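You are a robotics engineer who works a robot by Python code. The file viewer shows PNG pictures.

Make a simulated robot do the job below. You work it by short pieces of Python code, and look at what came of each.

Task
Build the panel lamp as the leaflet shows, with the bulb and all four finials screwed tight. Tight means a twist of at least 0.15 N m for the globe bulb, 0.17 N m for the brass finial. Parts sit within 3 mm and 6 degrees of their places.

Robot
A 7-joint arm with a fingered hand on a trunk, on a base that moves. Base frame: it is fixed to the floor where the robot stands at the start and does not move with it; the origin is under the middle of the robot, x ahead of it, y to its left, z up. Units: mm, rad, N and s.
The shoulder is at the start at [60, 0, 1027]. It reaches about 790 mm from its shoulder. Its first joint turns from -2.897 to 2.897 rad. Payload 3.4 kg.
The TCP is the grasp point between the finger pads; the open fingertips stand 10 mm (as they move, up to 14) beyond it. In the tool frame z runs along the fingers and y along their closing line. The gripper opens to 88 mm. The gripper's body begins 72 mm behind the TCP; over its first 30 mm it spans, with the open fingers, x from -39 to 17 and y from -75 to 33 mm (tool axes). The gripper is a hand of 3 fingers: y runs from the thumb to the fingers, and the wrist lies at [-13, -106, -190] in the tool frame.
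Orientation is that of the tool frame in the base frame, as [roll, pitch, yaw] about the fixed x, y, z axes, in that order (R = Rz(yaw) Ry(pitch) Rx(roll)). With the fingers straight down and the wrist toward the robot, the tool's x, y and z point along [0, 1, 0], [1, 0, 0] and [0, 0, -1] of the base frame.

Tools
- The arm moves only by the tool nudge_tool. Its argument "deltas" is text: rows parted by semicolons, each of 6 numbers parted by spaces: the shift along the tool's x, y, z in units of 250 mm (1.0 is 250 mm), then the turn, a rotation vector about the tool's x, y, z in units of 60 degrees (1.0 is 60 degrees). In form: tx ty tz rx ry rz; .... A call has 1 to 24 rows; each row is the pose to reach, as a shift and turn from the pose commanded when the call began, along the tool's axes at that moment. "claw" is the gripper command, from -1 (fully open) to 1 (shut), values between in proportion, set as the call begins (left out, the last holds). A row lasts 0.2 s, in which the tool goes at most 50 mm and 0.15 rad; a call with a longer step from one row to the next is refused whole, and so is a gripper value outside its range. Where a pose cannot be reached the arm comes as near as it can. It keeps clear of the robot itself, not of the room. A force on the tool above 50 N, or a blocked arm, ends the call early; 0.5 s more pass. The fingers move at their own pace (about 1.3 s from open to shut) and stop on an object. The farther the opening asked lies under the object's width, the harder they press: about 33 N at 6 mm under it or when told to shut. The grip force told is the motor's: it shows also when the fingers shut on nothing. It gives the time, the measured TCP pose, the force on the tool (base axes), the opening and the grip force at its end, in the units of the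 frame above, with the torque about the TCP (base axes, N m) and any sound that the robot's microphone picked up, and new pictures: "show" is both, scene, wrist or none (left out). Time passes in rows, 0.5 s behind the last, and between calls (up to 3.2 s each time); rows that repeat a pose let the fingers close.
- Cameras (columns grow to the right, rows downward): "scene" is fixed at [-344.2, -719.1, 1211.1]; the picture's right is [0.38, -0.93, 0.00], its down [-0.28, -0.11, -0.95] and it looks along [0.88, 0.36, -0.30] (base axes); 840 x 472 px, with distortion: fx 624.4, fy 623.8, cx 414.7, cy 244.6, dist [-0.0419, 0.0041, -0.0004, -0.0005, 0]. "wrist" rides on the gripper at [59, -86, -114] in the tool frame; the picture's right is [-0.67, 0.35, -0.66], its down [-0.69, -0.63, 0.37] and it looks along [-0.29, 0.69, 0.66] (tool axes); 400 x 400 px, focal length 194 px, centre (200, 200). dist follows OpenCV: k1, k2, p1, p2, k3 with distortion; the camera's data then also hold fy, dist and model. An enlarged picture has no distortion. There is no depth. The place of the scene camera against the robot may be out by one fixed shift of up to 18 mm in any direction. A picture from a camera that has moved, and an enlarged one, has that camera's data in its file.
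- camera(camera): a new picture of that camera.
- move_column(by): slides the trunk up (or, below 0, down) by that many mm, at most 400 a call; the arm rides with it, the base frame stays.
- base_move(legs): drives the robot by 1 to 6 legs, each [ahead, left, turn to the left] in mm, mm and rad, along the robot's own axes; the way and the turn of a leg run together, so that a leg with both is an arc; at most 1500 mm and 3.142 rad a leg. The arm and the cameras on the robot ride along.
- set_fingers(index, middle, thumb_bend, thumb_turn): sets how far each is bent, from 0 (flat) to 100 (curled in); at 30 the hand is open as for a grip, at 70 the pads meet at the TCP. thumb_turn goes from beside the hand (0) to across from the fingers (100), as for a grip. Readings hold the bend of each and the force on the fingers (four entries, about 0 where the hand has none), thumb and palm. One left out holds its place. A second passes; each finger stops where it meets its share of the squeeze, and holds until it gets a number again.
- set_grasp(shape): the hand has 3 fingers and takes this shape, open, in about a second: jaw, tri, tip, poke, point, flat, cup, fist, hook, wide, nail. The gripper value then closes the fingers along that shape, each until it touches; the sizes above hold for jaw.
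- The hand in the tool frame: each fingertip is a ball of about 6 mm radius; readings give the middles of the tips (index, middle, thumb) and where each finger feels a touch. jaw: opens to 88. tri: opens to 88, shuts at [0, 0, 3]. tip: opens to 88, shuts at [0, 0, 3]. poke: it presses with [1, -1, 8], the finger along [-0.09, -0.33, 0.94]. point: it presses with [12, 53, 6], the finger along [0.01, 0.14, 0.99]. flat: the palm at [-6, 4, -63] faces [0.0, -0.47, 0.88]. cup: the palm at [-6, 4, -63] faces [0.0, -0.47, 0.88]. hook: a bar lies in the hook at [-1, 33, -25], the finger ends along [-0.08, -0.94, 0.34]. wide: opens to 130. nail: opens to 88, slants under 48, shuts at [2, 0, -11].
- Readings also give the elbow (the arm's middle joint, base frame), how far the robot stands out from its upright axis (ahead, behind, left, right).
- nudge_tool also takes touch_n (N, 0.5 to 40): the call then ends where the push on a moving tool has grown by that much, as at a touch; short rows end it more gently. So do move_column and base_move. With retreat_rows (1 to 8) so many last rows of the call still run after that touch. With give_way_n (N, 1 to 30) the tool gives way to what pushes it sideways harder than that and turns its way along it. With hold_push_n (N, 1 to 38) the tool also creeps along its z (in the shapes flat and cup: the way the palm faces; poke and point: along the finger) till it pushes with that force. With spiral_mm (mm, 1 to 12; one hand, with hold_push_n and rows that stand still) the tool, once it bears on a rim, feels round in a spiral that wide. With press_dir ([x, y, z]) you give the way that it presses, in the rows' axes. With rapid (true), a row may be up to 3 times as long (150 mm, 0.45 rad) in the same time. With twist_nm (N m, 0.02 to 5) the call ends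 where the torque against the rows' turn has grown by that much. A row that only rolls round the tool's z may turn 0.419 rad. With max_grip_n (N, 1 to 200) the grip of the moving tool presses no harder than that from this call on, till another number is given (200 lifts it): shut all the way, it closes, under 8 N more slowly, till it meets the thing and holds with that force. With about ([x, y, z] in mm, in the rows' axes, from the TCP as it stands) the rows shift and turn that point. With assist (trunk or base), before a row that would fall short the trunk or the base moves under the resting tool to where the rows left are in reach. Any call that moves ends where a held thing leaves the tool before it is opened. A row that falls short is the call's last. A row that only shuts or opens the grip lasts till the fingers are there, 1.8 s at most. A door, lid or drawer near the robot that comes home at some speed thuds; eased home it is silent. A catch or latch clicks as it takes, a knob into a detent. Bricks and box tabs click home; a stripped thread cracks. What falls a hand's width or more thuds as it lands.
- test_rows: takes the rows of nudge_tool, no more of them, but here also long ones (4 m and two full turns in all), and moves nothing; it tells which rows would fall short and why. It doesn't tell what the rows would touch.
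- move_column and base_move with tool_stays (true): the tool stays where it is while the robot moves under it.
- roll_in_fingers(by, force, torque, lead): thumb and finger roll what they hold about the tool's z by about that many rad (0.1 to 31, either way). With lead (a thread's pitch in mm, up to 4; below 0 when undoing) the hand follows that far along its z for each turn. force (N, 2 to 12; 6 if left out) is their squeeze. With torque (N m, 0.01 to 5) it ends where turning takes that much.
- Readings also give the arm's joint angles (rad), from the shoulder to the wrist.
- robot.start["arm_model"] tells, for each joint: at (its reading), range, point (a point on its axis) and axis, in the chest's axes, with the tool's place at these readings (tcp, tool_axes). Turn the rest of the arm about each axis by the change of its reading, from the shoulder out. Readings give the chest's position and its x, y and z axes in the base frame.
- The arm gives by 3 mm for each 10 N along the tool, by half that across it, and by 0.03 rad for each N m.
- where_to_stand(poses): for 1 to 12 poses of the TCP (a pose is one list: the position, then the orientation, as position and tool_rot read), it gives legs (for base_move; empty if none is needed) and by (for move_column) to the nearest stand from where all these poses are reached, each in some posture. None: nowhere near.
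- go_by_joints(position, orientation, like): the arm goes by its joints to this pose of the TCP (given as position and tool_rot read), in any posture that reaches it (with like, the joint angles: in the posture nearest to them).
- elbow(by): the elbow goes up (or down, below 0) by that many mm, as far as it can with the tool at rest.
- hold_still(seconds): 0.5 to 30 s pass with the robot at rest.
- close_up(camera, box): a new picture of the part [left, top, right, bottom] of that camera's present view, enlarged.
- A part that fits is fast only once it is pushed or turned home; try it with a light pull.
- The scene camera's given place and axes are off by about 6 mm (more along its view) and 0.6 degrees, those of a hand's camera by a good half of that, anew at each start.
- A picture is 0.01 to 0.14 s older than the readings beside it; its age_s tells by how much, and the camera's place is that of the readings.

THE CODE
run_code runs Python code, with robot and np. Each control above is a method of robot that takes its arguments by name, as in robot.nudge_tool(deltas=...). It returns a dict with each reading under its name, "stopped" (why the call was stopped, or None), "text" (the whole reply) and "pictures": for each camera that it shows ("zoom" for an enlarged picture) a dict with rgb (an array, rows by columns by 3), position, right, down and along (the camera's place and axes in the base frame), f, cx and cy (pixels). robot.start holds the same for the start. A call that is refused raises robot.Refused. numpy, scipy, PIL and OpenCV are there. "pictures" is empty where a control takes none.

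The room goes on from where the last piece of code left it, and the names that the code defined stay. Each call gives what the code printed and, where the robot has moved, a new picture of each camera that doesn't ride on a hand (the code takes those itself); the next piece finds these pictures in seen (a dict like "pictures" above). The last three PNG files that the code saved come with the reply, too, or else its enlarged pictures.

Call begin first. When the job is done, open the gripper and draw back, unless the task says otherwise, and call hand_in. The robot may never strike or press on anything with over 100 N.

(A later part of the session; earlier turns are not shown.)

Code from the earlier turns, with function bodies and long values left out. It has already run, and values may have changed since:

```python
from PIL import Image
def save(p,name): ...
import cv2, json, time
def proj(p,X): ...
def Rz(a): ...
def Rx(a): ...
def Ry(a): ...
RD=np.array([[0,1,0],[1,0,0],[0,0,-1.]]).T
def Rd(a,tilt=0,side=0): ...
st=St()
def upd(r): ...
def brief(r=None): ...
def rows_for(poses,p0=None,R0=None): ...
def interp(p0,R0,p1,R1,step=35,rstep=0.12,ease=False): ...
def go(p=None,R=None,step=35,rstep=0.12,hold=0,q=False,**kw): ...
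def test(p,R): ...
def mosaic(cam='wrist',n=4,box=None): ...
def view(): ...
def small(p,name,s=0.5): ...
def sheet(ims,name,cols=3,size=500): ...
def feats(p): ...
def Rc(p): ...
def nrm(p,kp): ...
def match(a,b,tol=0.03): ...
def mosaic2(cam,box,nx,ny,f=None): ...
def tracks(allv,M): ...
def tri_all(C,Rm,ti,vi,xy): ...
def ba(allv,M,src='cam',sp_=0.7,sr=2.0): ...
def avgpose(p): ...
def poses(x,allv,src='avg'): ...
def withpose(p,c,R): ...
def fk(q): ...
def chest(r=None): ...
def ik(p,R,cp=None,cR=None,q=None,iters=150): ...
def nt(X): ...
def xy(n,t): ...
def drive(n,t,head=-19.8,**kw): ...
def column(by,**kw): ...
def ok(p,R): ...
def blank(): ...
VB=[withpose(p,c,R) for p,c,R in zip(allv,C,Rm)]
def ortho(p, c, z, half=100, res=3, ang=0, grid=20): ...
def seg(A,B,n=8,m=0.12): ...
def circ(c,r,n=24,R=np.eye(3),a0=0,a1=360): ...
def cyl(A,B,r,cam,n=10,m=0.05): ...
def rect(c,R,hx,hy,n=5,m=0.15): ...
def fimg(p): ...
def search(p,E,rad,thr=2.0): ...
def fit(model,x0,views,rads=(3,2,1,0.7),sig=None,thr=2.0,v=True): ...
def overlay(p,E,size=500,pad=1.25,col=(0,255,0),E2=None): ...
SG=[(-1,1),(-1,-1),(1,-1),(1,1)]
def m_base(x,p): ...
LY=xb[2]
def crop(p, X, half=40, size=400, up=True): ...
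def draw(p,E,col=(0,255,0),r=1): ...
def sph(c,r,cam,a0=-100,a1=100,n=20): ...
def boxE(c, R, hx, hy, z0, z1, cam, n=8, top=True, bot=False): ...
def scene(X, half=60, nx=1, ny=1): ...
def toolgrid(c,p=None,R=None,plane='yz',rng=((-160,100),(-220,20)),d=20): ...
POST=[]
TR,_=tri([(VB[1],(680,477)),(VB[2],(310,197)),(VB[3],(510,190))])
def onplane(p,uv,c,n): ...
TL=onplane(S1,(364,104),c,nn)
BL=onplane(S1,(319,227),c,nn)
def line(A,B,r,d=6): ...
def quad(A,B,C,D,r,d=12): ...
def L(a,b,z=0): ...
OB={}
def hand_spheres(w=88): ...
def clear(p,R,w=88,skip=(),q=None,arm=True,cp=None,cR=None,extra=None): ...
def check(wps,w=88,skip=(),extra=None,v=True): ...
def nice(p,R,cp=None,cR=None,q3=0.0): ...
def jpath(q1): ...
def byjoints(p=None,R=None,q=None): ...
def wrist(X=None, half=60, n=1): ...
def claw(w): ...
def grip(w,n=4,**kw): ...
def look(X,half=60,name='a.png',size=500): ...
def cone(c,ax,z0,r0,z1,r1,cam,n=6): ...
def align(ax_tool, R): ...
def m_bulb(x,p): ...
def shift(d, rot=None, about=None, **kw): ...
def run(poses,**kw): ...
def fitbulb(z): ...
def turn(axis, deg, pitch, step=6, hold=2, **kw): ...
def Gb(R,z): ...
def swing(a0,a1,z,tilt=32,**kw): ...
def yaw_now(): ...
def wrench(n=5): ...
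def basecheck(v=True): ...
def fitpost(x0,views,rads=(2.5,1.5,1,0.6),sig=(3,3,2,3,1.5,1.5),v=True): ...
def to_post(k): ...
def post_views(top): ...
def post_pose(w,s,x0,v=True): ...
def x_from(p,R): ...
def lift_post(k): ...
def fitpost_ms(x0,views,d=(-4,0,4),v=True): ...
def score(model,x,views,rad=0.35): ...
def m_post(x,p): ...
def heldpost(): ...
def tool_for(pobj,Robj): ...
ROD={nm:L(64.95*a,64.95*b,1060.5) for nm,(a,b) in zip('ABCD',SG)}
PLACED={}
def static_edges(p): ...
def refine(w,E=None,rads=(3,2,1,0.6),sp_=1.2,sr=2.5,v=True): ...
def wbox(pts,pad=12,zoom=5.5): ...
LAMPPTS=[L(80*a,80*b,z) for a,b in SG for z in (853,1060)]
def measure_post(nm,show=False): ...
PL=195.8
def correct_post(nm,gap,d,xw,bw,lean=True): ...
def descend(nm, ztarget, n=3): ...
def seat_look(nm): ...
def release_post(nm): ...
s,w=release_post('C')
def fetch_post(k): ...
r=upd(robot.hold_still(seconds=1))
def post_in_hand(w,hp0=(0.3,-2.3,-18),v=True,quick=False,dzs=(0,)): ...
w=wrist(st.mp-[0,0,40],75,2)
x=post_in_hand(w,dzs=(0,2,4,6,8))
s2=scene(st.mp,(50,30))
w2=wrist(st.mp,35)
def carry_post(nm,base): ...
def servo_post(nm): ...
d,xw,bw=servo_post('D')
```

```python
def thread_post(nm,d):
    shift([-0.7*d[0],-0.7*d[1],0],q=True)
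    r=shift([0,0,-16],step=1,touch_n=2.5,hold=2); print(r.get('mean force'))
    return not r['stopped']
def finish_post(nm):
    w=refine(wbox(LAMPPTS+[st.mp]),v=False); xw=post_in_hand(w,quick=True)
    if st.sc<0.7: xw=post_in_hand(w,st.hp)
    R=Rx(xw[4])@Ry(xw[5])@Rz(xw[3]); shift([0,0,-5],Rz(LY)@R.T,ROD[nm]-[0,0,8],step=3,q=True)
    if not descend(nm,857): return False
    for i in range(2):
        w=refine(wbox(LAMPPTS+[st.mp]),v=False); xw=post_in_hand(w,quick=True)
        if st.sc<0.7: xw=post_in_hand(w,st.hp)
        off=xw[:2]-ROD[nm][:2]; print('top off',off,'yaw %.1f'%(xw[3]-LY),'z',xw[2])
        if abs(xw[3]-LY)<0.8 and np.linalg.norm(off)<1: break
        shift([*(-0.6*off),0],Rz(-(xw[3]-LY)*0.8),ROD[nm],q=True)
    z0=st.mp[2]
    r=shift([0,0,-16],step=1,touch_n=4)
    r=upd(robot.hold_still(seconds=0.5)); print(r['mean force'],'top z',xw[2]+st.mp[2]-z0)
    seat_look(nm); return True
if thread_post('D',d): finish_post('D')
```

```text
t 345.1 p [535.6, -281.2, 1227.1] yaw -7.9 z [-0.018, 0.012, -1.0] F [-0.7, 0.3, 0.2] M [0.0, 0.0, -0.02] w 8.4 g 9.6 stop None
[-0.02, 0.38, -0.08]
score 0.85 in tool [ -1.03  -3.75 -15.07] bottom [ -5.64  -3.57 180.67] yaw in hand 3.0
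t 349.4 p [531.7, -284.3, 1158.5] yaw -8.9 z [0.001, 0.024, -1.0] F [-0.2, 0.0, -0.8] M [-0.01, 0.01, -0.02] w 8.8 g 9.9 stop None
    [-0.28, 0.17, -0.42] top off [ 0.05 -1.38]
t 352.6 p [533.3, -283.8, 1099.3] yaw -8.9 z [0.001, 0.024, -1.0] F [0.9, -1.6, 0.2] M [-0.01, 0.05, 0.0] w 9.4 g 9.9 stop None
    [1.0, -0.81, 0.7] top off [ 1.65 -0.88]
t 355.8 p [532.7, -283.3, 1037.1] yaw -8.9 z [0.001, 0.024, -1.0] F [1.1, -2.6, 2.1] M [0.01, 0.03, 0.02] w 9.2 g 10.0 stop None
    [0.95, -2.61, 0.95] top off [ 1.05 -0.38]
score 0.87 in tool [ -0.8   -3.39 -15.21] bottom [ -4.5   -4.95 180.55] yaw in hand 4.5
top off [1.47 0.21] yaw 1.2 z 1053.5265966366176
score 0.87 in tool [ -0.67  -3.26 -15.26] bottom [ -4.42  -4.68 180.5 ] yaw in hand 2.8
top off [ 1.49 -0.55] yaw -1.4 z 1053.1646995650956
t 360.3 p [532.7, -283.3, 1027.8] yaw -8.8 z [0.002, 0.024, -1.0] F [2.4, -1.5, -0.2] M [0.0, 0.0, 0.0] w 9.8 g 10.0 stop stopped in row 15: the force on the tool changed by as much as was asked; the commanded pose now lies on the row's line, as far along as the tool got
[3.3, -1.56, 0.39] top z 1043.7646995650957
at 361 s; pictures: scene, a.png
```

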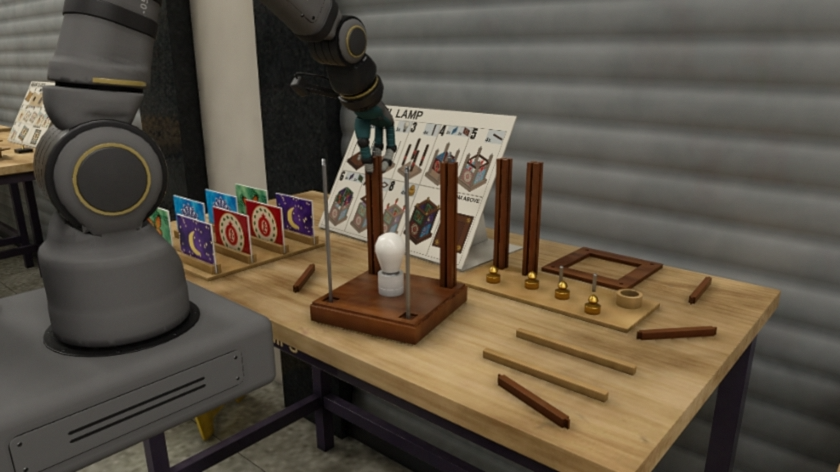

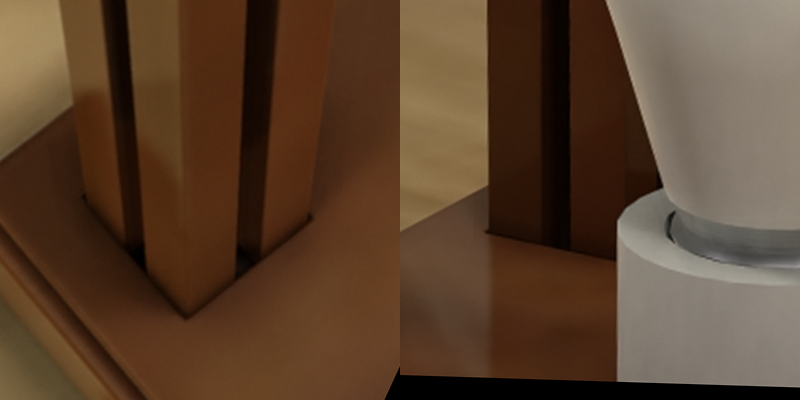

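```python
def release_post(nm):
    r=grip(44,6); st.holding=False
    assert r['grip_width']>38 and max(r['finger forces'])<0.6
    go(st.p+[0,0,50],step=12,q=True)
    s=scene(ROD[nm]-[0,0,100],(110,120),1,2); w=wrist(ROD[nm]-[0,0,30],60)
    x=fitpost([*ROD[nm][:2],1045.5,LY,0,0],[s],(2,1,0.6),(.3,.3,2,1,.1,.1)); PLACED[nm]=np.r_[ROD[nm][:2],x[2],LY,0,0]
    OB['P'+nm]=line([*ROD[nm][:2],860],[*ROD[nm][:2],1034],13)
    basecheck(); go(st.p+[0,0,50],q=True)
    sheet([crop(w,ROD[nm]-[0,0,15],25,300),crop(s,ROD[nm]-[0,0,15],25,300)],'b.png',2,300)
def fetch_post(k):
    go(np.r_[st.p[:2],1130],Rd(-18.6),q=True)
    drive(160,-230)
    w,s,G=to_post(k)
    st.holding=False; w.pop('_l',None)
    xw=fitpost(POST[k],[w],(2.5,1.5,1,0.6),(2,2,.7,1,.1,.1),v=False); t=w['eR'].T@(xw[:3]-w['ep']); print('seen in tool',t,'med %.2f'%fit.med)
    e=t-[0.3,-0.8,t[2]]
    if np.linalg.norm(e)>1.1 and np.linalg.norm(e)<4: shift(w['eR']@e*0.6,q=True)
    grip(0,9,max_grip_n=8); st.holding=True
    go(st.p+[0,0,8],step=2,q=True); go(st.p+[0,0,42],step=6)
    OB.pop('post%d'%k,None)
    w=wrist(st.mp-[0,0,40],75,2); x=post_in_hand(w,dzs=(0,3))
    save({'rgb':overlay(w,m_post(x,w),450,1.1)},'a.png')
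release_post('D'); fetch_post(1)
```

```text
t 364.0 p [532.2, -283.4, 1027.8] yaw -8.8 z [0.0, 0.024, -1.0] F [0.4, 0.1, -0.7] M [-0.03, -0.03, 0.02] w 44.1 g 0.1 stop None
   ff [0.0, 0.0, 0.0, 0.1, 0.1, 0.1] tips [[6.9, 28.5, 4.4], [-6.9, 28.3, 2.8], [-0.4, -29.0, 2.7]] bend [50.0, 50.0, 49.0, 100.0]
fit [ 527.77 -283.68 1045.55   -5.39   -0.02   -0.02] sd [0.27 0.18 0.11 0.79 0.07 0.09] n 121 med 0.10
base moved [ 0.18  0.   -0.04] med 0.05
t 369.3 p [575.9, -362.9, 1128.8] yaw -18.5 z [0.005, -0.005, -1.0] F [0.6, -0.1, -0.4] M [0.0, -0.05, 0.01] w 44.1 g 0.1 stop None
base [ 159.04 -230.98] -19.583679948149484 1096.3 [71.6, -271.6, -0.344]
[ 672. -507. 1083.] {'hand': (59.4, 'post0'), 'arm': (173.8, 'rodB')} ikerr 0.0 [ 0.26  0.58  0.3   1.2  -0.16  0.74 -0.  ]
[ 672. -507. 1008.] {'hand': (41.6, 'post0'), 'arm': (112.3, 'rodC')} ikerr 0.3 [ 0.26  0.64  0.27  1.35 -0.19  0.53  0.02]
t 374.5 p [673.3, -504.8, 1008.2] yaw -18.5 z [0.0, -0.004, -1.0] F [0.7, 0.8, 0.4] M [-0.01, -0.02, -0.02] w 45.5 g 0.1 stop None
post in tool [ -1.37  -0.98 -16.56] [[6.6, 29.2, 3.7], [-7.1, 28.5, 3.2], [0.1, -30.2, 2.1]]
seen in tool [ -1.35  -0.27 -16.06] med 0.17
t 378.0 p [673.5, -506.2, 1008.8] yaw -18.5 z [0.001, -0.002, -1.0] F [0.5, -0.5, -0.4] M [-0.05, 0.02, -0.02] w 11.8 g 7.8 stop None
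   ff [4.8, 2.2, 0.0, 0.1, 7.0, 0.1] tips [[6.9, 8.4, 3.8], [-7.0, 10.0, 3.0], [0.2, -15.9, 1.9]] bend [67.0, 67.0, 61.0, 100.0]
t 381.4 p [673.7, -507.7, 1059.4] yaw -18.5 z [0.0, -0.004, -1.0] F [-0.1, -0.3, -0.3] M [0.0, -0.02, 0.02] w 12.3 g 5.5 stop None
score 0.53 in tool [ -1.56  -3.6  -15.11] bottom [  0.62  -5.86 180.67] yaw in hand 2.8
at 381 s; pictures: scene, b.png, a.png
```

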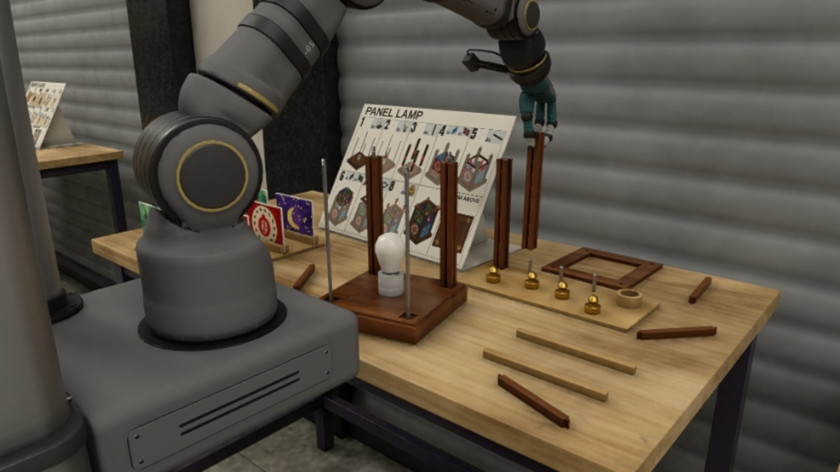

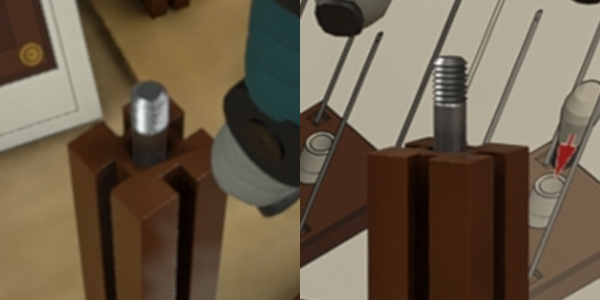

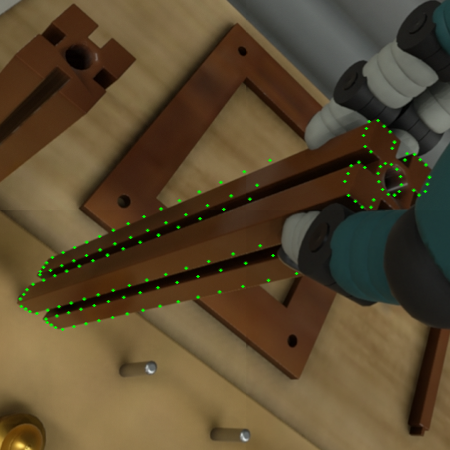

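```python
grip(0,6,max_grip_n=10)
w=wrist(st.mp-[0,0,40],75,2); x=post_in_hand(w,(-0.5,-3,-17),dzs=(-1.5,0,1.5,3))
carry_post('B',(10,-170))
d,xw,bw=servo_post('B')
```

```text
t 382.6 p [673.7, -507.8, 1059.3] yaw -18.5 z [0.0, -0.004, -1.0] F [0.5, 0.9, 0.4] M [0.01, 0.01, -0.04] w 11.9 g 6.8 stop None
   ff [4.8, 1.7, 0.0, 0.1, 6.5, 0.0] tips [[8.0, 8.5, 2.3], [-8.7, 10.0, 3.6], [-0.5, -16.3, 2.0]] bend [68.0, 66.0, 61.0, 100.0]
score 0.82 in tool [ -3.66  -3.8  -15.35] bottom [  4.23  -2.29 180.29] yaw in hand 4.9
[ 672. -508. 1088.] {'hand': (57.4, 'post0'), 'arm': (168.9, 'rodC'), 'held': (30.8, 'post0')} ikerr 0.2 [ 0.25  0.58  0.28  1.18 -0.15  0.76 -0.01]
[ 579. -517. 1170.] {'hand': (77.2, 'post0'), 'arm': (180.4, 'rodB'), 'held': (36.1, 'post0')} ikerr 0.0 [ 0.51  0.24  0.37  1.4   0.09  0.89 -0.29]
[ 500. -531. 1275.] {'hand': (154.3, 'rodC'), 'arm': (207.0, 'rodA'), 'held': (83.5, 'PC')} ikerr 0.0 [ 0.7   0.13  0.35  1.18  0.32  1.3  -0.61]
t 389.6 p [379.8, -423.7, 1276.5] yaw -5.8 z [0.001, 0.001, -1.0] F [0.3, -0.8, 0.1] M [-0.02, -0.01, 0.02] w 12.8 g 7.0 stop None
base [   9.94 -168.71] -19.797575911075416 1095.4 [-50.3, -166.7, -0.344]
[ 390. -398. 1270.] {'hand': (227.1, 'rodC'), 'arm': (212.7, 'table'), 'held': (118.6, 'PC')} ikerr 0.0 [ 0.61  0.06  0.35  1.27  0.22  1.21 -0.46]
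[ 390. -398. 1033.] {'hand': (74.5, 'PC'), 'arm': (176.8, 'rodA'), 'held': (26.5, 'table')} ikerr 0.0 [ 0.62  0.1   0.35  2.01  0.44  0.48 -0.79]
t 391.7 p [392.1, -397.7, 1253.6] yaw -10.2 z [-0.013, -0.038, -0.999] F [0.7, 0.8, -0.5] M [-0.01, 0.01, 0.02] w 12.8 g 6.9 stop None
score 0.54 in tool [ -3.19  -3.06 -15.35] bottom [ -3.06   1.91 180.38] yaw in hand 2.5
refine [-0.05 -0.59  0.62 -0.21 -0.28 -1.32] med 0.15
score 0.78 in tool [ -3.16  -3.19 -15.4 ] bottom [  3.09  -3.87 180.29] yaw in hand 3.9
wrist [ 0.32 -1.12 13.83] lat 1.16 scene lat 2.17 (rod 0.04) -> d [ 0.6  -1.77 13.73] lean [-0.4   0.49] yaw -0.9
refine [-0.46  0.06  0.63  0.2   0.2   0.01] med 0.14
score 0.86 in tool [ -3.53  -2.69 -14.95] bottom [  4.38  -5.59 180.67] yaw in hand 4.1
wrist [-2.81  3.4   7.17] lat -4.24 scene lat -5.45 (rod 0.03) -> d [-3.15  4.18  7.61] lean [0.85 0.71] yaw -0.1
refine [ 0.52 -0.5   0.03 -0.21 -1.17 -0.11] med 0.15
score 0.87 in tool [ -3.76  -2.41 -14.63] bottom [  4.29  -5.49 180.98] yaw in hand 4.1
wrist [-0.3  -0.87  2.22] lat 0.68 scene lat -0.24 (rod -0.02) -> d [-0.55 -0.28  2.86] lean [0.88 0.76] yaw -0.1
refine [ 0.63 -0.45  0.13 -0.18 -1.08 -0.06] med 0.15
score 0.86 in tool [ -3.86  -2.26 -14.42] bottom [  4.39  -5.49 181.18] yaw in hand 4.1
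wrist [-0.24 -0.56  2.02] lat 0.42 scene lat -0.59 (rod -0.04) -> d [-0.52  0.09  2.81] lean [0.95 0.8 ] yaw -0.1
at 394 s; pictures: scene, a.png
```

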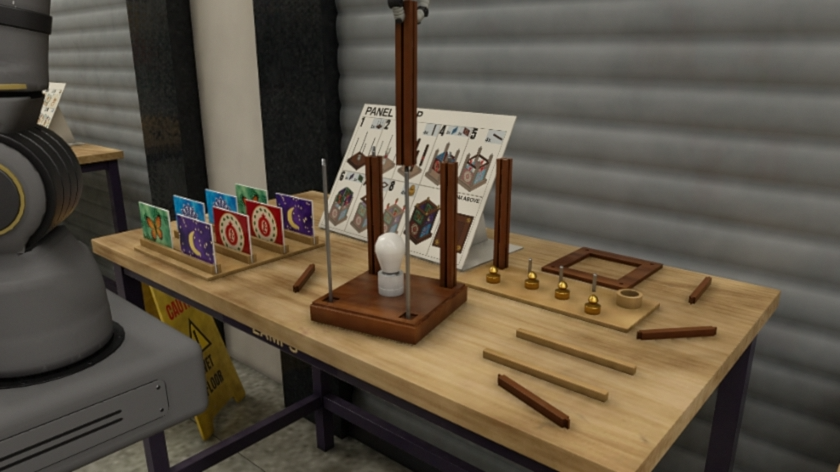

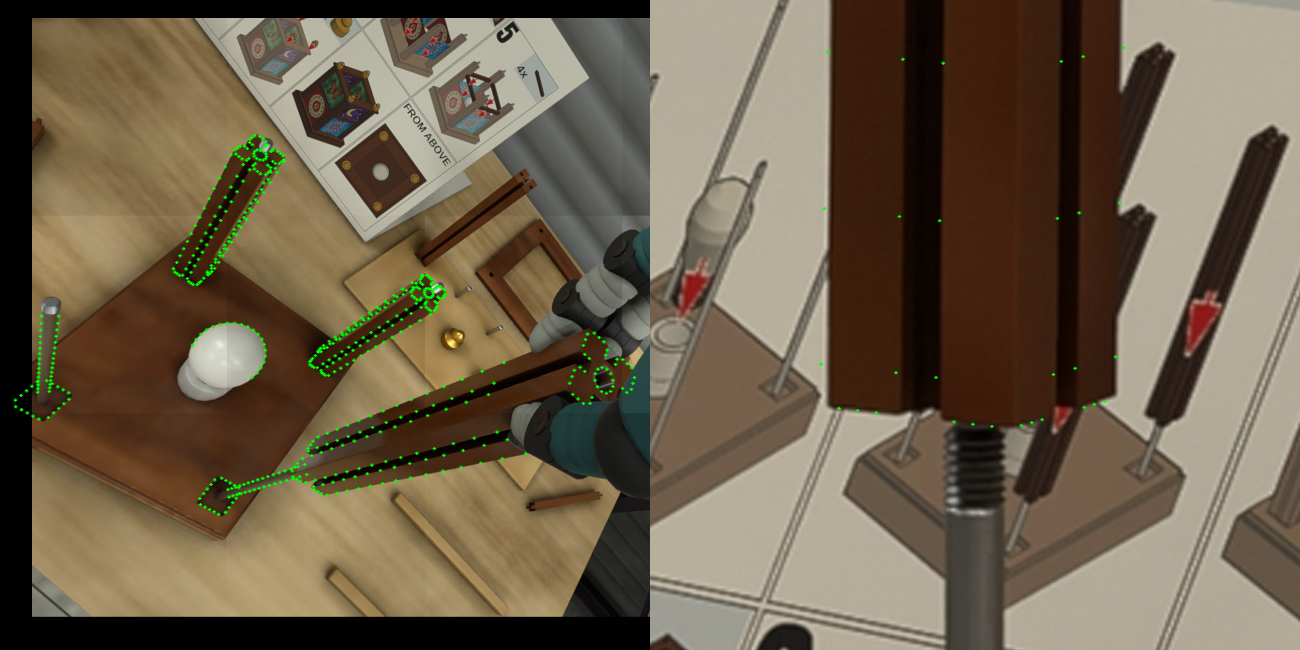

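```python
if thread_post('B',d*[0.6,0,1]): finish_post('B')
print(st.last['finger forces'],st.last['fingertips'])
```

```text
t 397.8 p [391.9, -401.7, 1226.5] yaw -9.8 z [-0.006, -0.029, -1.0] F [-0.8, 0.2, -0.6] M [-0.01, -0.01, -0.02] w 13.3 g 7.2 stop None
[0.42, -0.15, -0.22]
score 0.85 in tool [ -4.24  -1.95 -14.4 ] bottom [  4.6   -6.22 181.15] yaw in hand 5.3
t 402.1 p [388.4, -396.2, 1161.1] yaw -10.5 z [0.013, -0.049, -0.999] F [0.6, -0.4, -0.6] M [-0.03, 0.0, -0.02] w 12.5 g 6.6 stop None
    [0.76, -0.34, 0.62] top off [-0.42  1.19]
t 405.6 p [388.6, -398.0, 1100.5] yaw -10.6 z [0.011, -0.052, -0.999] F [1.9, -2.5, 2.6] M [0.01, -0.04, -0.01] w 12.4 g 10.1 stop None
    [1.64, -2.31, 1.84] top off [-0.21 -0.57]
t 408.7 p [390.6, -399.2, 1038.9] yaw -10.6 z [0.013, -0.047, -0.999] F [0.6, -2.2, 1.2] M [0.0, 0.03, 0.02] w 12.3 g 10.0 stop None
    [0.95, -2.52, 1.1] top off [ 1.77 -1.84]
score 0.86 in tool [ -4.58  -1.52 -14.56] bottom [  5.76  -7.47 180.87] yaw in hand 4.7
top off [ 0.99 -1.49] yaw -0.4 z 1053.5933954547945
score 0.85 in tool [ -4.79  -1.31 -14.51] bottom [  5.84  -7.44 180.9 ] yaw in hand 4.8
top off [ 1.06 -1.59] yaw 0.1 z 1053.5605411778959
t 413.4 p [389.0, -397.7, 1029.0] yaw -10.2 z [0.017, -0.054, -0.998] F [2.6, -3.8, 0.0] M [-0.04, -0.05, 0.01] w 11.8 g 10.4 stop stopped in row 15: the force on the tool changed by as much as was asked; the commanded pose now lies on the row's line, as far along as the tool got
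[2.86, -4.5, 0.86] top z 1042.8605411778958
[8.6, 3.9, 0.0, 0.1, 9.0, 0.0] [[8.5, 8.6, 4.1], [-8.8, 10.7, 2.9], [-0.4, -13.4, 2.2]]
at 414 s; pictures: scene, a.png
```

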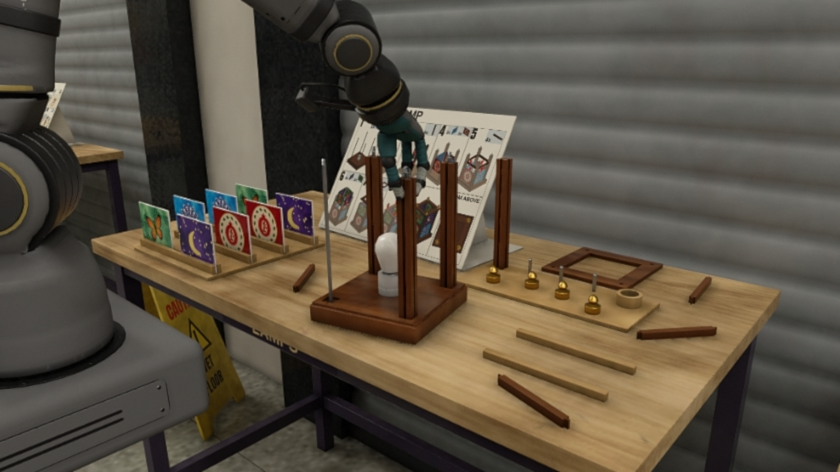

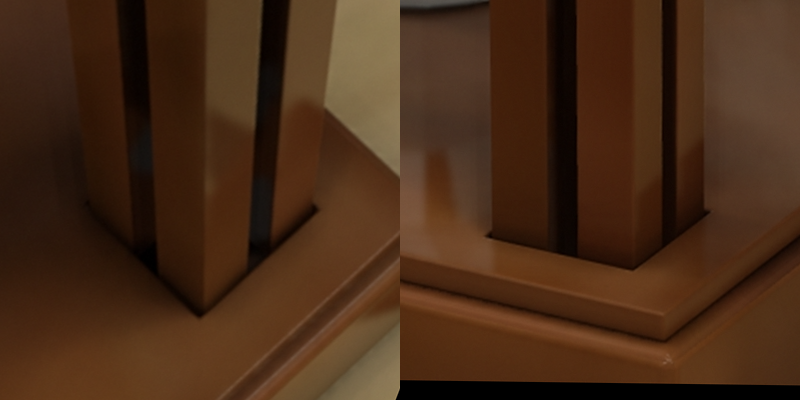

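```python
def fetch_post(k):
    go(np.r_[st.p[:2],1130],Rd(-18.6),q=True)
    drive(160,-230)
    w,s,G=to_post(k)
    st.holding=False; w.pop('_l',None)
    xw=fitpost(POST[k],[w],(2.5,1.5,1,0.6),(2,2,.7,1,.1,.1),v=False); t=w['eR'].T@(xw[:3]-w['ep']); print('seen in tool',t,'med %.2f'%fit.med)
    e=t-[0.0,-1.0,t[2]]
    if np.linalg.norm(e)>1.1 and np.linalg.norm(e)<4: shift(w['eR']@e*0.7,q=True)
    grip(0,8,max_grip_n=13); st.holding=True
    go(st.p+[0,0,8],step=2,q=True); go(st.p+[0,0,42],step=6)
    OB.pop('post%d'%k,None)
    w=wrist(st.mp-[0,0,40],75,2); x=post_in_hand(w,dzs=(0,3))
    save({'rgb':overlay(w,m_post(x,w),450,1.1)},'a.png')
release_post('B'); fetch_post(0)
```

```text
t 417.1 p [388.8, -397.6, 1029.1] yaw -10.2 z [0.012, -0.052, -0.999] F [0.1, 0.9, -0.3] M [0.0, 0.04, 0.01] w 43.0 g 0.1 stop None
   ff [0.0, 0.0, 0.0, 0.0, 0.0, 0.1] tips [[6.8, 27.8, 3.3], [-7.6, 28.1, 2.8], [-0.1, -29.2, 2.2]] bend [50.0, 50.0, 52.0, 100.0]
fit [ 385.84 -400.15 1045.52   -5.33    0.04    0.  ] sd [0.28 0.17 0.12 0.74 0.06 0.09] n 137 med 0.12
base moved [ 0.21  0.05 -0.01] med 0.06
t 421.9 p [508.6, -504.8, 1127.2] yaw -18.6 z [0.001, -0.002, -1.0] F [-0.1, 0.0, -0.4] M [0.02, -0.01, 0.0] w 43.0 g 0.2 stop None
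base [ 160.29 -230.32] -19.79758056626701 1095.7 [75.3, -273.4, -0.347]
[ 692. -450. 1083.] {'hand': (55.6, 'leaflet'), 'arm': (171.8, 'rodC')} ikerr 0.0 [ 0.15  0.57  0.31  1.22 -0.28  0.74  0.19]
[ 692. -450. 1008.] {'hand': (29.8, 'leaflet'), 'arm': (104.4, 'rodC')} ikerr 0.3 [ 0.13  0.63  0.27  1.36 -0.32  0.54  0.24]
t 426.4 p [691.2, -448.1, 1010.1] yaw -18.6 z [0.001, -0.002, -1.0] F [-0.3, -0.2, -0.1] M [0.0, -0.02, 0.01] w 45.1 g 0.1 stop None
post in tool [ -1.13   0.53 -15.53] [[7.2, 28.5, 3.1], [-7.7, 29.3, 3.0], [-0.1, -29.2, 2.2]]
seen in tool [ -1.59   0.15 -15.66] med 0.18
t 429.6 p [693.1, -449.9, 1010.2] yaw -18.6 z [0.001, -0.002, -1.0] F [0.0, 0.4, 0.2] M [-0.02, 0.04, -0.05] w 11.9 g 12.8 stop None
   ff [6.9, 4.2, 0.0, 0.0, 14.0, 0.0] tips [[7.3, 8.3, 3.3], [-7.4, 10.1, 1.6], [0.0, -15.7, 2.2]] bend [68.0, 68.0, 63.0, 100.0]
t 433.1 p [693.9, -450.0, 1059.6] yaw -18.6 z [0.001, -0.002, -1.0] F [-0.1, -0.6, -0.5] M [-0.01, -0.02, 0.02] w 11.8 g 12.9 stop None
score 0.88 in tool [ -0.9   -3.13 -14.95] bottom [ -2.92  -0.56 180.82] yaw in hand 2.6
at 433 s; pictures: scene, b.png, a.png
```

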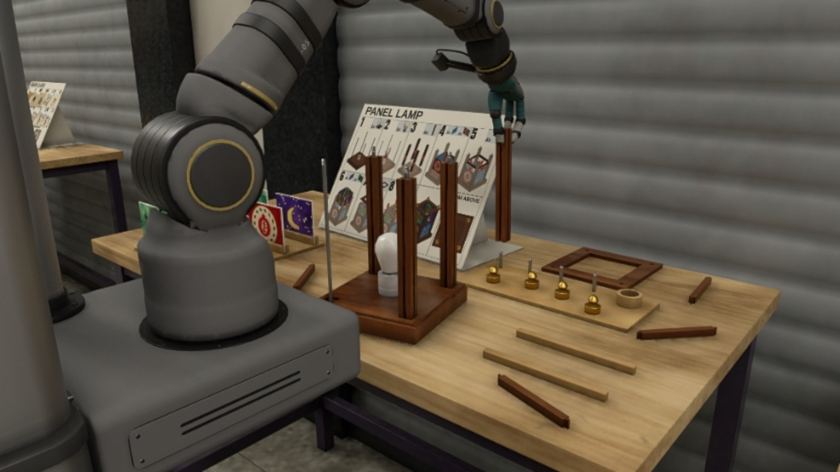

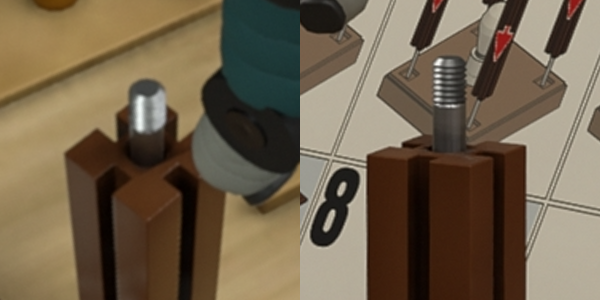

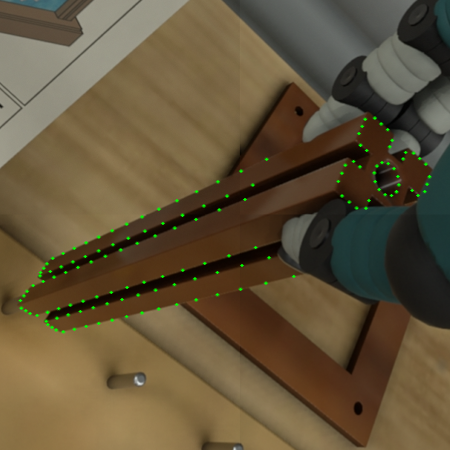

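```python
def finish_post(nm):
    w=refine(wbox(LAMPPTS+[st.mp]),v=False); xw=post_in_hand(w,quick=True)
    if st.sc<0.7: xw=post_in_hand(w,st.hp)
    R=Rx(xw[4])@Ry(xw[5])@Rz(xw[3]); shift([0,0,-5],Rz(LY)@R.T,ROD[nm]-[0,0,8],step=3,q=True)
    if not descend(nm,857): return False
    for i in range(2):
        w=refine(wbox(LAMPPTS+[st.mp]),v=False); xw=post_in_hand(w,quick=True)
        if st.sc<0.7: xw=post_in_hand(w,st.hp)
        F=np.array(upd(robot.hold_still(seconds=0.5))['mean force']); print('F',F,'yaw %.1f'%(xw[3]-LY),'z',xw[2])
        if abs(xw[3]-LY)<0.9 and np.linalg.norm(F[:2])<1.5: break
        shift([*(0.3*F[:2]),0],Rz(-(xw[3]-LY)*0.6),ROD[nm],q=True)
    z0=st.mp[2]
    r=shift([0,0,-14],step=1,touch_n=4)
    r=upd(robot.hold_still(seconds=0.5)); print(r['mean force'],'top z',xw[2]+st.mp[2]-z0)
    seat_look(nm); return True
carry_post('A',(10,-130))
d,xw,bw=servo_post('A')
if np.linalg.norm(d[:2])<0.9 and thread_post('A',d): finish_post('A')
```

```text
[ 692. -451. 1088.] {'hand': (60.6, 'leaflet'), 'arm': (163.0, 'rodC'), 'held': (35.8, 'leaflet')} ikerr 0.3 [ 0.13  0.57  0.29  1.2  -0.26  0.76  0.17]
[ 579. -517. 1170.] {'hand': (80.5, 'leaflet'), 'arm': (178.8, 'rodB'), 'held': (45.9, 'leaflet')} ikerr 0.0 [ 0.53  0.23  0.39  1.41  0.08  0.89 -0.29]
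[ 500. -531. 1275.] {'hand': (154.3, 'rodC'), 'arm': (205.5, 'rodA'), 'held': (90.3, 'PC')} ikerr 0.0 [ 0.71  0.13  0.37  1.18  0.32  1.3  -0.61]
t 439.9 p [391.6, -384.9, 1278.1] yaw -5.5 z [-0.002, -0.003, -1.0] F [-0.4, -0.4, -0.1] M [-0.02, 0.0, 0.01] w 10.8 g 12.7 stop None
base [   8.06 -128.36] -19.888137234109866 1095.3 [-37.3, -126.1, -0.35]
[ 402. -271. 1270.] {'hand': (207.2, 'rodB'), 'arm': (212.6, 'table'), 'held': (37.9, 'rodB')} ikerr 0.3 [ 0.58 -0.11  0.44  1.44  0.27  1.2  -0.35]
[ 402. -271. 1033.] {'hand': (75.7, 'PD'), 'arm': (176.2, 'rodB'), 'held': (26.5, 'table')} ikerr 0.0 [ 0.52 -0.06  0.43  2.17  0.48  0.45 -0.66]
t 442.9 p [402.4, -269.1, 1254.3] yaw -8.4 z [-0.011, 0.013, -1.0] F [-0.5, 0.1, -0.2] M [0.04, 0.01, -0.01] w 11.0 g 13.0 stop None
score 0.87 in tool [ -0.65  -2.71 -15.02] bottom [ -6.87  -3.42 180.68] yaw in hand 2.1
refine [ 0.26 -1.14  0.28  1.36  0.44  1.24] med 0.16
score 0.88 in tool [ -0.69  -2.61 -15.  ] bottom [ -6.92  -3.39 180.7 ] yaw in hand 2.4
wrist [-2.4  -3.19 13.62] lat 1.50 scene lat 0.45 (rod -0.06) -> d [-2.78 -2.56 14.4 ] lean [-0.99  1.08] yaw -0.4
refine [ 0.25 -0.27  0.74  1.56  0.55 -0.09] med 0.15
score 0.90 in tool [ -0.73  -2.55 -14.91] bottom [ -7.23  -3.45 180.78] yaw in hand 2.3
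wrist [-0.9  -1.66  6.08] lat 0.96 scene lat -0.39 (rod 0.11) -> d [-1.39 -0.85  6.98] lean [-0.1   0.22] yaw 0.2
refine [0.79 0.03 0.49 3.12 0.09 0.4 ] med 0.16
score 0.88 in tool [ -0.78  -2.48 -14.83] bottom [ -7.19  -3.44 180.87] yaw in hand 2.4
wrist [ 0.14 -1.4   3.13] lat 1.27 scene lat 0.26 (rod -0.12) -> d [-0.23 -0.79  4.05] lean [-0.14  0.25] yaw 0.3
refine [ 0.74 -1.    0.64  1.53  0.   -0.33] med 0.16
score 0.90 in tool [ -0.82  -2.48 -14.8 ] bottom [ -6.85  -3.45 180.9 ] yaw in hand 2.3
wrist [0.82 0.15 0.77] lat 0.29 scene lat -1.06 (rod 0.11) -> d [0.33 0.96 1.67] lean [-0.02  0.23] yaw 0.2
refine [ 0.48 -0.48 -0.49  1.68  0.86  0.29] med 0.16
score 0.89 in tool [ -0.86  -2.4  -14.74] bottom [ -7.05  -3.42 180.96] yaw in hand 2.4
wrist [ 0.33 -1.21  2.55] lat 1.20 scene lat 0.21 (rod -0.11) -> d [-0.03 -0.61  3.4 ] lean [-0.07  0.25] yaw 0.2
refine [ 0.78 -0.46  1.17  1.6   0.55  0.24] med 0.15
score 0.89 in tool [ -0.85  -2.39 -14.73] bottom [ -7.02  -3.47 180.97] yaw in hand 2.4
wrist [-0.03 -0.38  0.96] lat 0.31 scene lat -0.76 (rod -0.14) -> d [-0.41  0.26  2.11] lean [-0.04  0.28] yaw 0.2
t 450.7 p [401.0, -270.1, 1226.0] yaw -7.7 z [0.004, 0.027, -1.0] F [0.2, 0.6, -0.3] M [-0.03, -0.03, 0.01] w 12.8 g 13.0 stop None
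[-0.18, -0.01, -0.57]
score 0.91 in tool [ -0.5   -2.54 -14.93] bottom [ -6.54  -2.53 180.78] yaw in hand 3.8
t 454.6 p [402.1, -271.4, 1159.4] yaw -9.3 z [0.008, 0.028, -1.0] F [-0.2, -0.3, -0.5] M [0.02, -0.02, -0.01] w 11.7 g 13.1 stop None
    [0.08, 0.16, -0.13] top off [ 0.92 -0.71]
t 457.9 p [402.7, -271.1, 1099.1] yaw -9.3 z [0.008, 0.028, -1.0] F [-0.6, 0.4, -0.3] M [0.0, -0.05, -0.01] w 11.7 g 9.2 stop None
    [0.31, 0.61, -0.29] top off [ 1.52 -0.41]
t 461.0 p [402.7, -270.5, 1038.5] yaw -9.3 z [0.006, 0.028, -1.0] F [0.5, -0.5, -0.3] M [0.04, -0.03, 0.01] w 11.2 g 11.6 stop None
    [0.88, -0.08, -0.1] top off [1.55 0.18]
score 0.88 in tool [ -0.24  -3.06 -15.24] bottom [ -4.94  -4.67 180.5 ] yaw in hand 3.8
F [ 0.77 -0.13 -0.28] yaw -0.2 z 1053.4673995324918
t 464.7 p [402.6, -272.3, 1027.9] yaw -9.3 z [0.008, 0.028, -1.0] F [1.1, -2.3, 0.7] M [0.01, 0.0, 0.03] w 11.4 g 13.4 stop stopped in row 13: the force on the tool changed by as much as was asked; the commanded pose now lies on the row's line, as far along as the tool got
[1.1, -1.96, 1.45] top z 1042.7673995324917
at 465 s; pictures: scene, a.png
```

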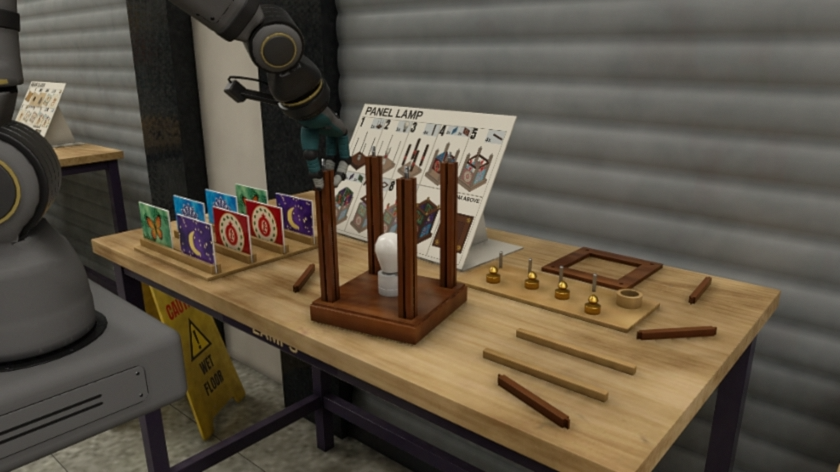

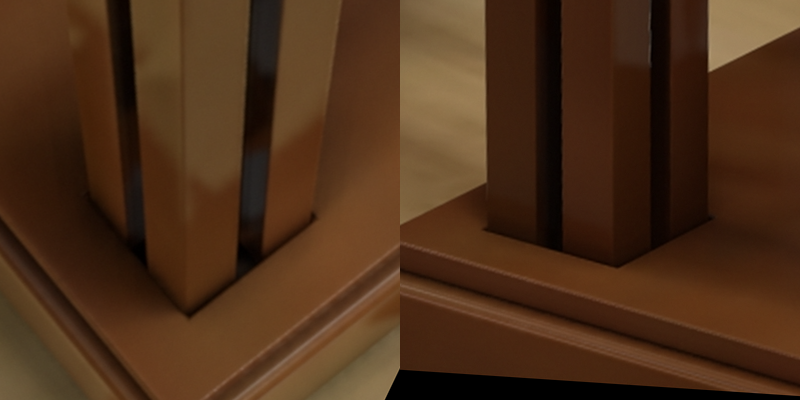

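```python
release_post('A')
# leaflet, rectified
ex=(TR-TL)/np.linalg.norm(TR-TL); ey=BL-TL; ey-=ex*(ey@ex); ey/=np.linalg.norm(ey)
def leaf(p,u0,v0,u1,v1,res=5):
    v,u=np.mgrid[0:int((v1-v0)*res),0:int((u1-u0)*res)]
    P=TL+ex*(u0+u/res)[...,None]+ey*(v0+v/res)[...,None]; uv=(proj(p,P)-0.5).astype(np.float32)
    return cv2.remap(p['rgb'],uv[...,0],uv[...,1],cv2.INTER_CUBIC)
Image.fromarray(np.hstack([leaf(VB[7],245,35,415,160,4),leaf(VB[6],165,165,335,290,4)])).save('a.png')
```

```text
t 467.6 p [401.7, -270.0, 1028.3] yaw -9.3 z [0.008, 0.028, -1.0] F [-0.7, 0.3, -0.6] M [-0.03, -0.01, -0.02] w 44.3 g 0.1 stop None
   ff [0.0, 0.0, 0.0, 0.0, 0.0, 0.0] tips [[6.9, 28.0, 3.9], [-7.3, 28.0, 3.0], [-0.1, -29.2, 2.4]] bend [50.0, 50.0, 50.0, 100.0]
fit [ 398.35 -270.94 1045.56   -5.7     0.03    0.01] sd [0.26 0.19 0.12 0.68 0.07 0.09] n 136 med 0.12
base moved [ 0.2  -0.   -0.06] med 0.04
at 470 s; pictures: scene, b.png, a.png
```

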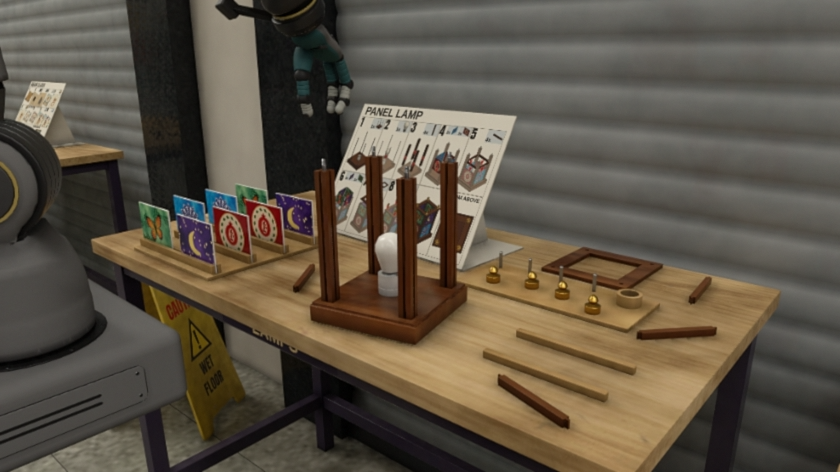

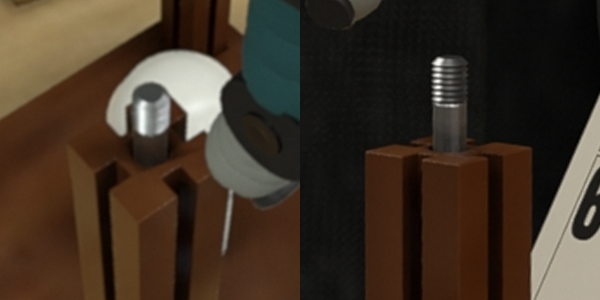

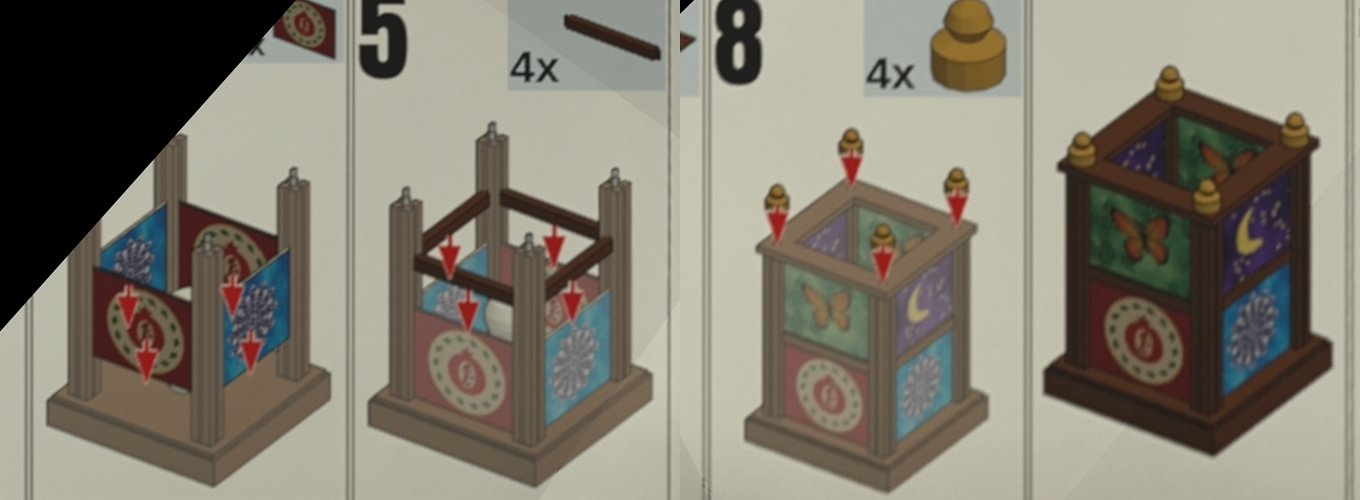

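```python
sheet([ortho(VB[k],xy(580,250),919,(150,160),2,-19.8,20) for k in (4,5)],'a.png',2,640)
```

```text
at 470 s; pictures: a.png
```

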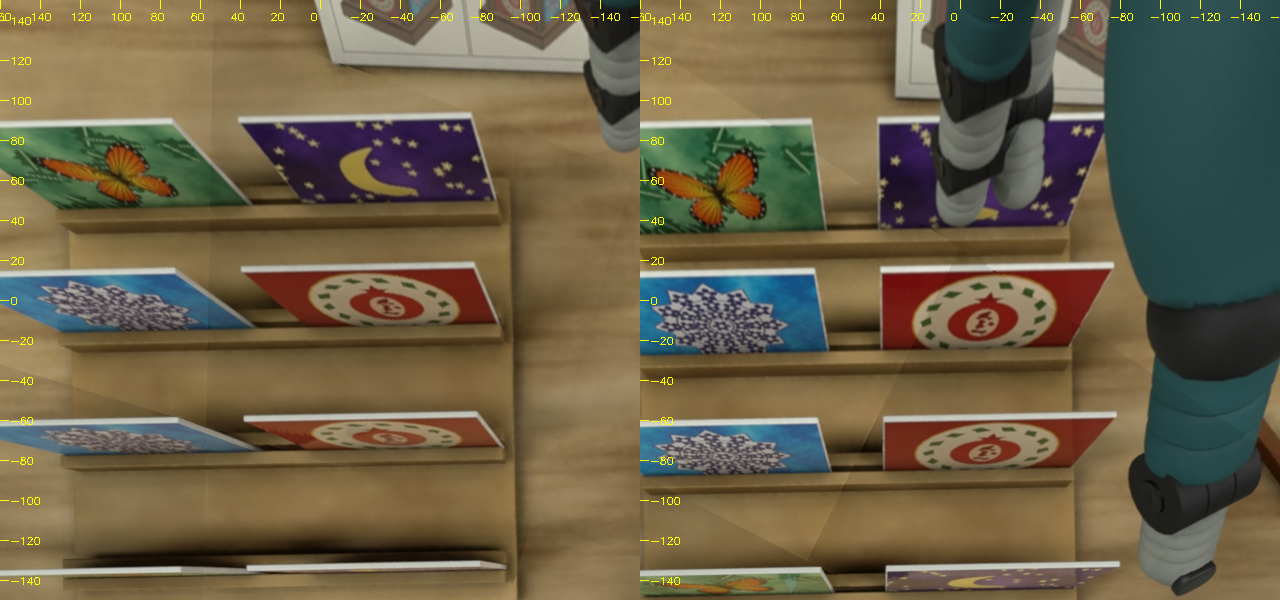

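```python
PW,PT_,PH=117.0,3.0,90.0
def Rpan(x): return Rz(x[3])@Ry(x[4])@Rx(x[5])   # local x: normal, y: along the width, z: up; origin at the top centre
def m_panel(x,p,W=None,T=None,H=None,zlo=70,bottom=False,gap=0):
    W=W or PW; T=T or PT_; H=H or PH
    R=Rpan(x); c=np.array(x[:3]); l=p['_l'] if '_l' in p else R.T@(p['position']-c); sx=1 if l[0]>0 else -1
    P=lambda a,b,z: c+R@[a*T/2,b*W/2,z]; E=[]
    if l[2]>5:
        for a in (1,-1):
            E+=[seg(P(a,1,0),P(a,gap/W*2,0),7,0.06),seg(P(a,-1,0),P(a,-gap/W*2,0),7,0.06)]
        for b in (1,-1): E.append(seg(P(1,b,0),P(-1,b,0),2,0.35))
    for b in (1,-1):
        E.append(seg(P(sx,b,0),P(sx,b,-zlo),10,0.05))
        if l[1]*b>W/2+10: E.append(seg(P(-sx,b,0),P(-sx,b,-zlo),10,0.05))
    if bottom: E.append(seg(P(sx,1,-H),P(sx,-1,-H),16,0.04))
    return np.vstack(E)
names=[['purple1','green1'],['red1','blue1'],['red2','blue2'],['purple2','green2']]
PAN={}
vs=[VB[k] for k in (0,4,5,10,11,15)]
for p in vs: p.pop('_l',None)
for i,dn in enumerate((-133,-58,16.7,91.7)):
    for j,nm in enumerate(names[i]):
        t0=(231+i*1.4-2)+150*j; n0=580+dn-2.9*j
        x=fit(lambda x,p:m_panel(np.r_[x[:5],0],p,x[5],x[6],zlo=40),[*xy(n0,t0),919,-18.7,0,117,3],vs,(2.5,1.5,1,0.6),[3,3,3,1,1.5,2,.5],v=False)
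        PAN[nm]=np.r_[x[:5],0]; print(nm,x,nt(x),'med %.2f'%fit.med)
```

```text
purple1 [498.13  63.84 918.22 -18.68   0.   117.02   3.23] [447.05 228.8 ] med 0.08
green1 [546.06 205.48 918.32 -18.78  -0.38 116.7    3.18] [444.17 378.3 ] med 0.13
red1 [568.92  39.28 918.12 -18.69  -0.3  115.46   3.37] [521.99 229.67] med 0.11
blue1 [616.87 181.33 918.27 -18.87  -0.14 116.86   3.14] [518.97 379.57] med 0.12
red2 [639.64  15.09 918.22 -18.76  -0.27 115.66   3.44] [596.71 230.87] med 0.11
blue2 [687.53 156.94 918.34 -18.71  -0.02 115.66   3.32] [593.72 380.56] med 0.10
purple2 [710.66  -8.59 918.28 -18.77  -0.91 115.14   3.39] [671.55 232.65] med 0.10
green2 [758.71 133.24 918.26 -18.76  -0.38 115.44   3.34] [668.72 382.37] med 0.10
at 470 s; pictures: none, as the robot has not moved
```

```python
HW,GW,GD=10.0,2.1,4.5
def m_post2(x,p,hw=None,gw=None,gd=None,L_=150,n=10,top=True):
    hw=hw or HW; gw=gw or GW; gd=gd or GD
    R=Rx(x[4])@Ry(x[5])@Rz(x[3]); c=np.array(x[:3]); E=[]
    l=Rz(LY).T@(p['position']-np.r_[np.round(c[:2]/1e9)*0+min(ROD.values(),key=lambda o:np.linalg.norm(o[:2]-c[:2]))[:2],1045.5])
    vis={(1,0):l[0]>10,(-1,0):l[0]<-10,(0,1):l[1]>10,(0,-1):l[1]<-10}
    good={(1,0):l[0]>35,(-1,0):l[0]<-35,(0,1):l[1]>35,(0,-1):l[1]<-35}
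    for a in (1,-1):
        for b in (1,-1):
            if vis[a,0]!=vis[0,b]: E.append(seg(c+R@[a*hw,b*hw,-L_],c+R@[a*hw,b*hw,0],n,0.04))
    for (a,b),v in vis.items():
        for s in (1,-1):
            o=np.array([a*hw+abs(b)*s*gw,b*hw+abs(a)*s*gw,0]); o2=np.array([a*hw+abs(b)*s*hw,b*hw+abs(a)*s*hw,0])
            if good[a,b]: E.append(seg(c+R@(o+[0,0,-L_]),c+R@o,n,0.04))
            if top and (l[2]>40 or v): E.append(seg(c+R@o,c+R@o2,3,0.25))
            if top and l[2]>40 and l[2]>0.5*np.hypot(l[0],l[1]): E.append(seg(c+R@o,c+R@(o-np.array([a,b,0])*gd),2,0.3))
        if top and l[2]>40 and l[2]>0.5*np.hypot(l[0],l[1]):
            o=np.array([a*(hw-gd),b*(hw-gd),0]); t=np.array([abs(b),abs(a),0])*gw; E.append(seg(c+R@(o-t),c+R@(o+t),2,0.35))
    return np.vstack(E)
go(L(20,-10,1105),Rd(LY,20),q=True)
w=wbox([L(78*a,78*b,1045) for a,b in SG],zoom=5)
st.holding=False; w=refine(w)
for nm in 'ABCD':
    s=scene(ROD[nm]-[0,0,45],(70,42))
    x=fit(lambda x,p:m_post2(np.r_[x[:4],0,0],p,x[4],x[5],x[6],70),[*ROD[nm][:2],1045.5,LY,10,2.1,4.5],[s,w],(1.5,1,0.6,0.4),[1,1,.5,2,.5,.5,.5],v=False)
    print(nm,Rz(-LY)@(x[:3]-ROD[nm]),x[3]-LY,x[4:],'med %.2f'%fit.med)
sheet([crop(w,ROD[nm]-[0,0,15],18,330) for nm in 'ABCD'],'a.png',4,330)
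```

```text
refine [-0.33 -0.32  0.68  1.72 -0.02  0.59] med 0.14
A [ -0.1    0.14 -15.12] -1.2920572305554954 [9.87 2.04 4.36] med 0.06
B [  0.06   0.56 -14.98] 0.1085998325585642 [9.86 2.02 4.59] med 0.06
C [ -0.02   0.49 -14.94] 0.28799613493699194 [9.8  1.97 4.42] med 0.06
D [ -0.06   0.15 -14.93] 1.1038848590846948 [9.81 2.01 4.45] med 0.05
at 472 s; pictures: scene, a.png
```

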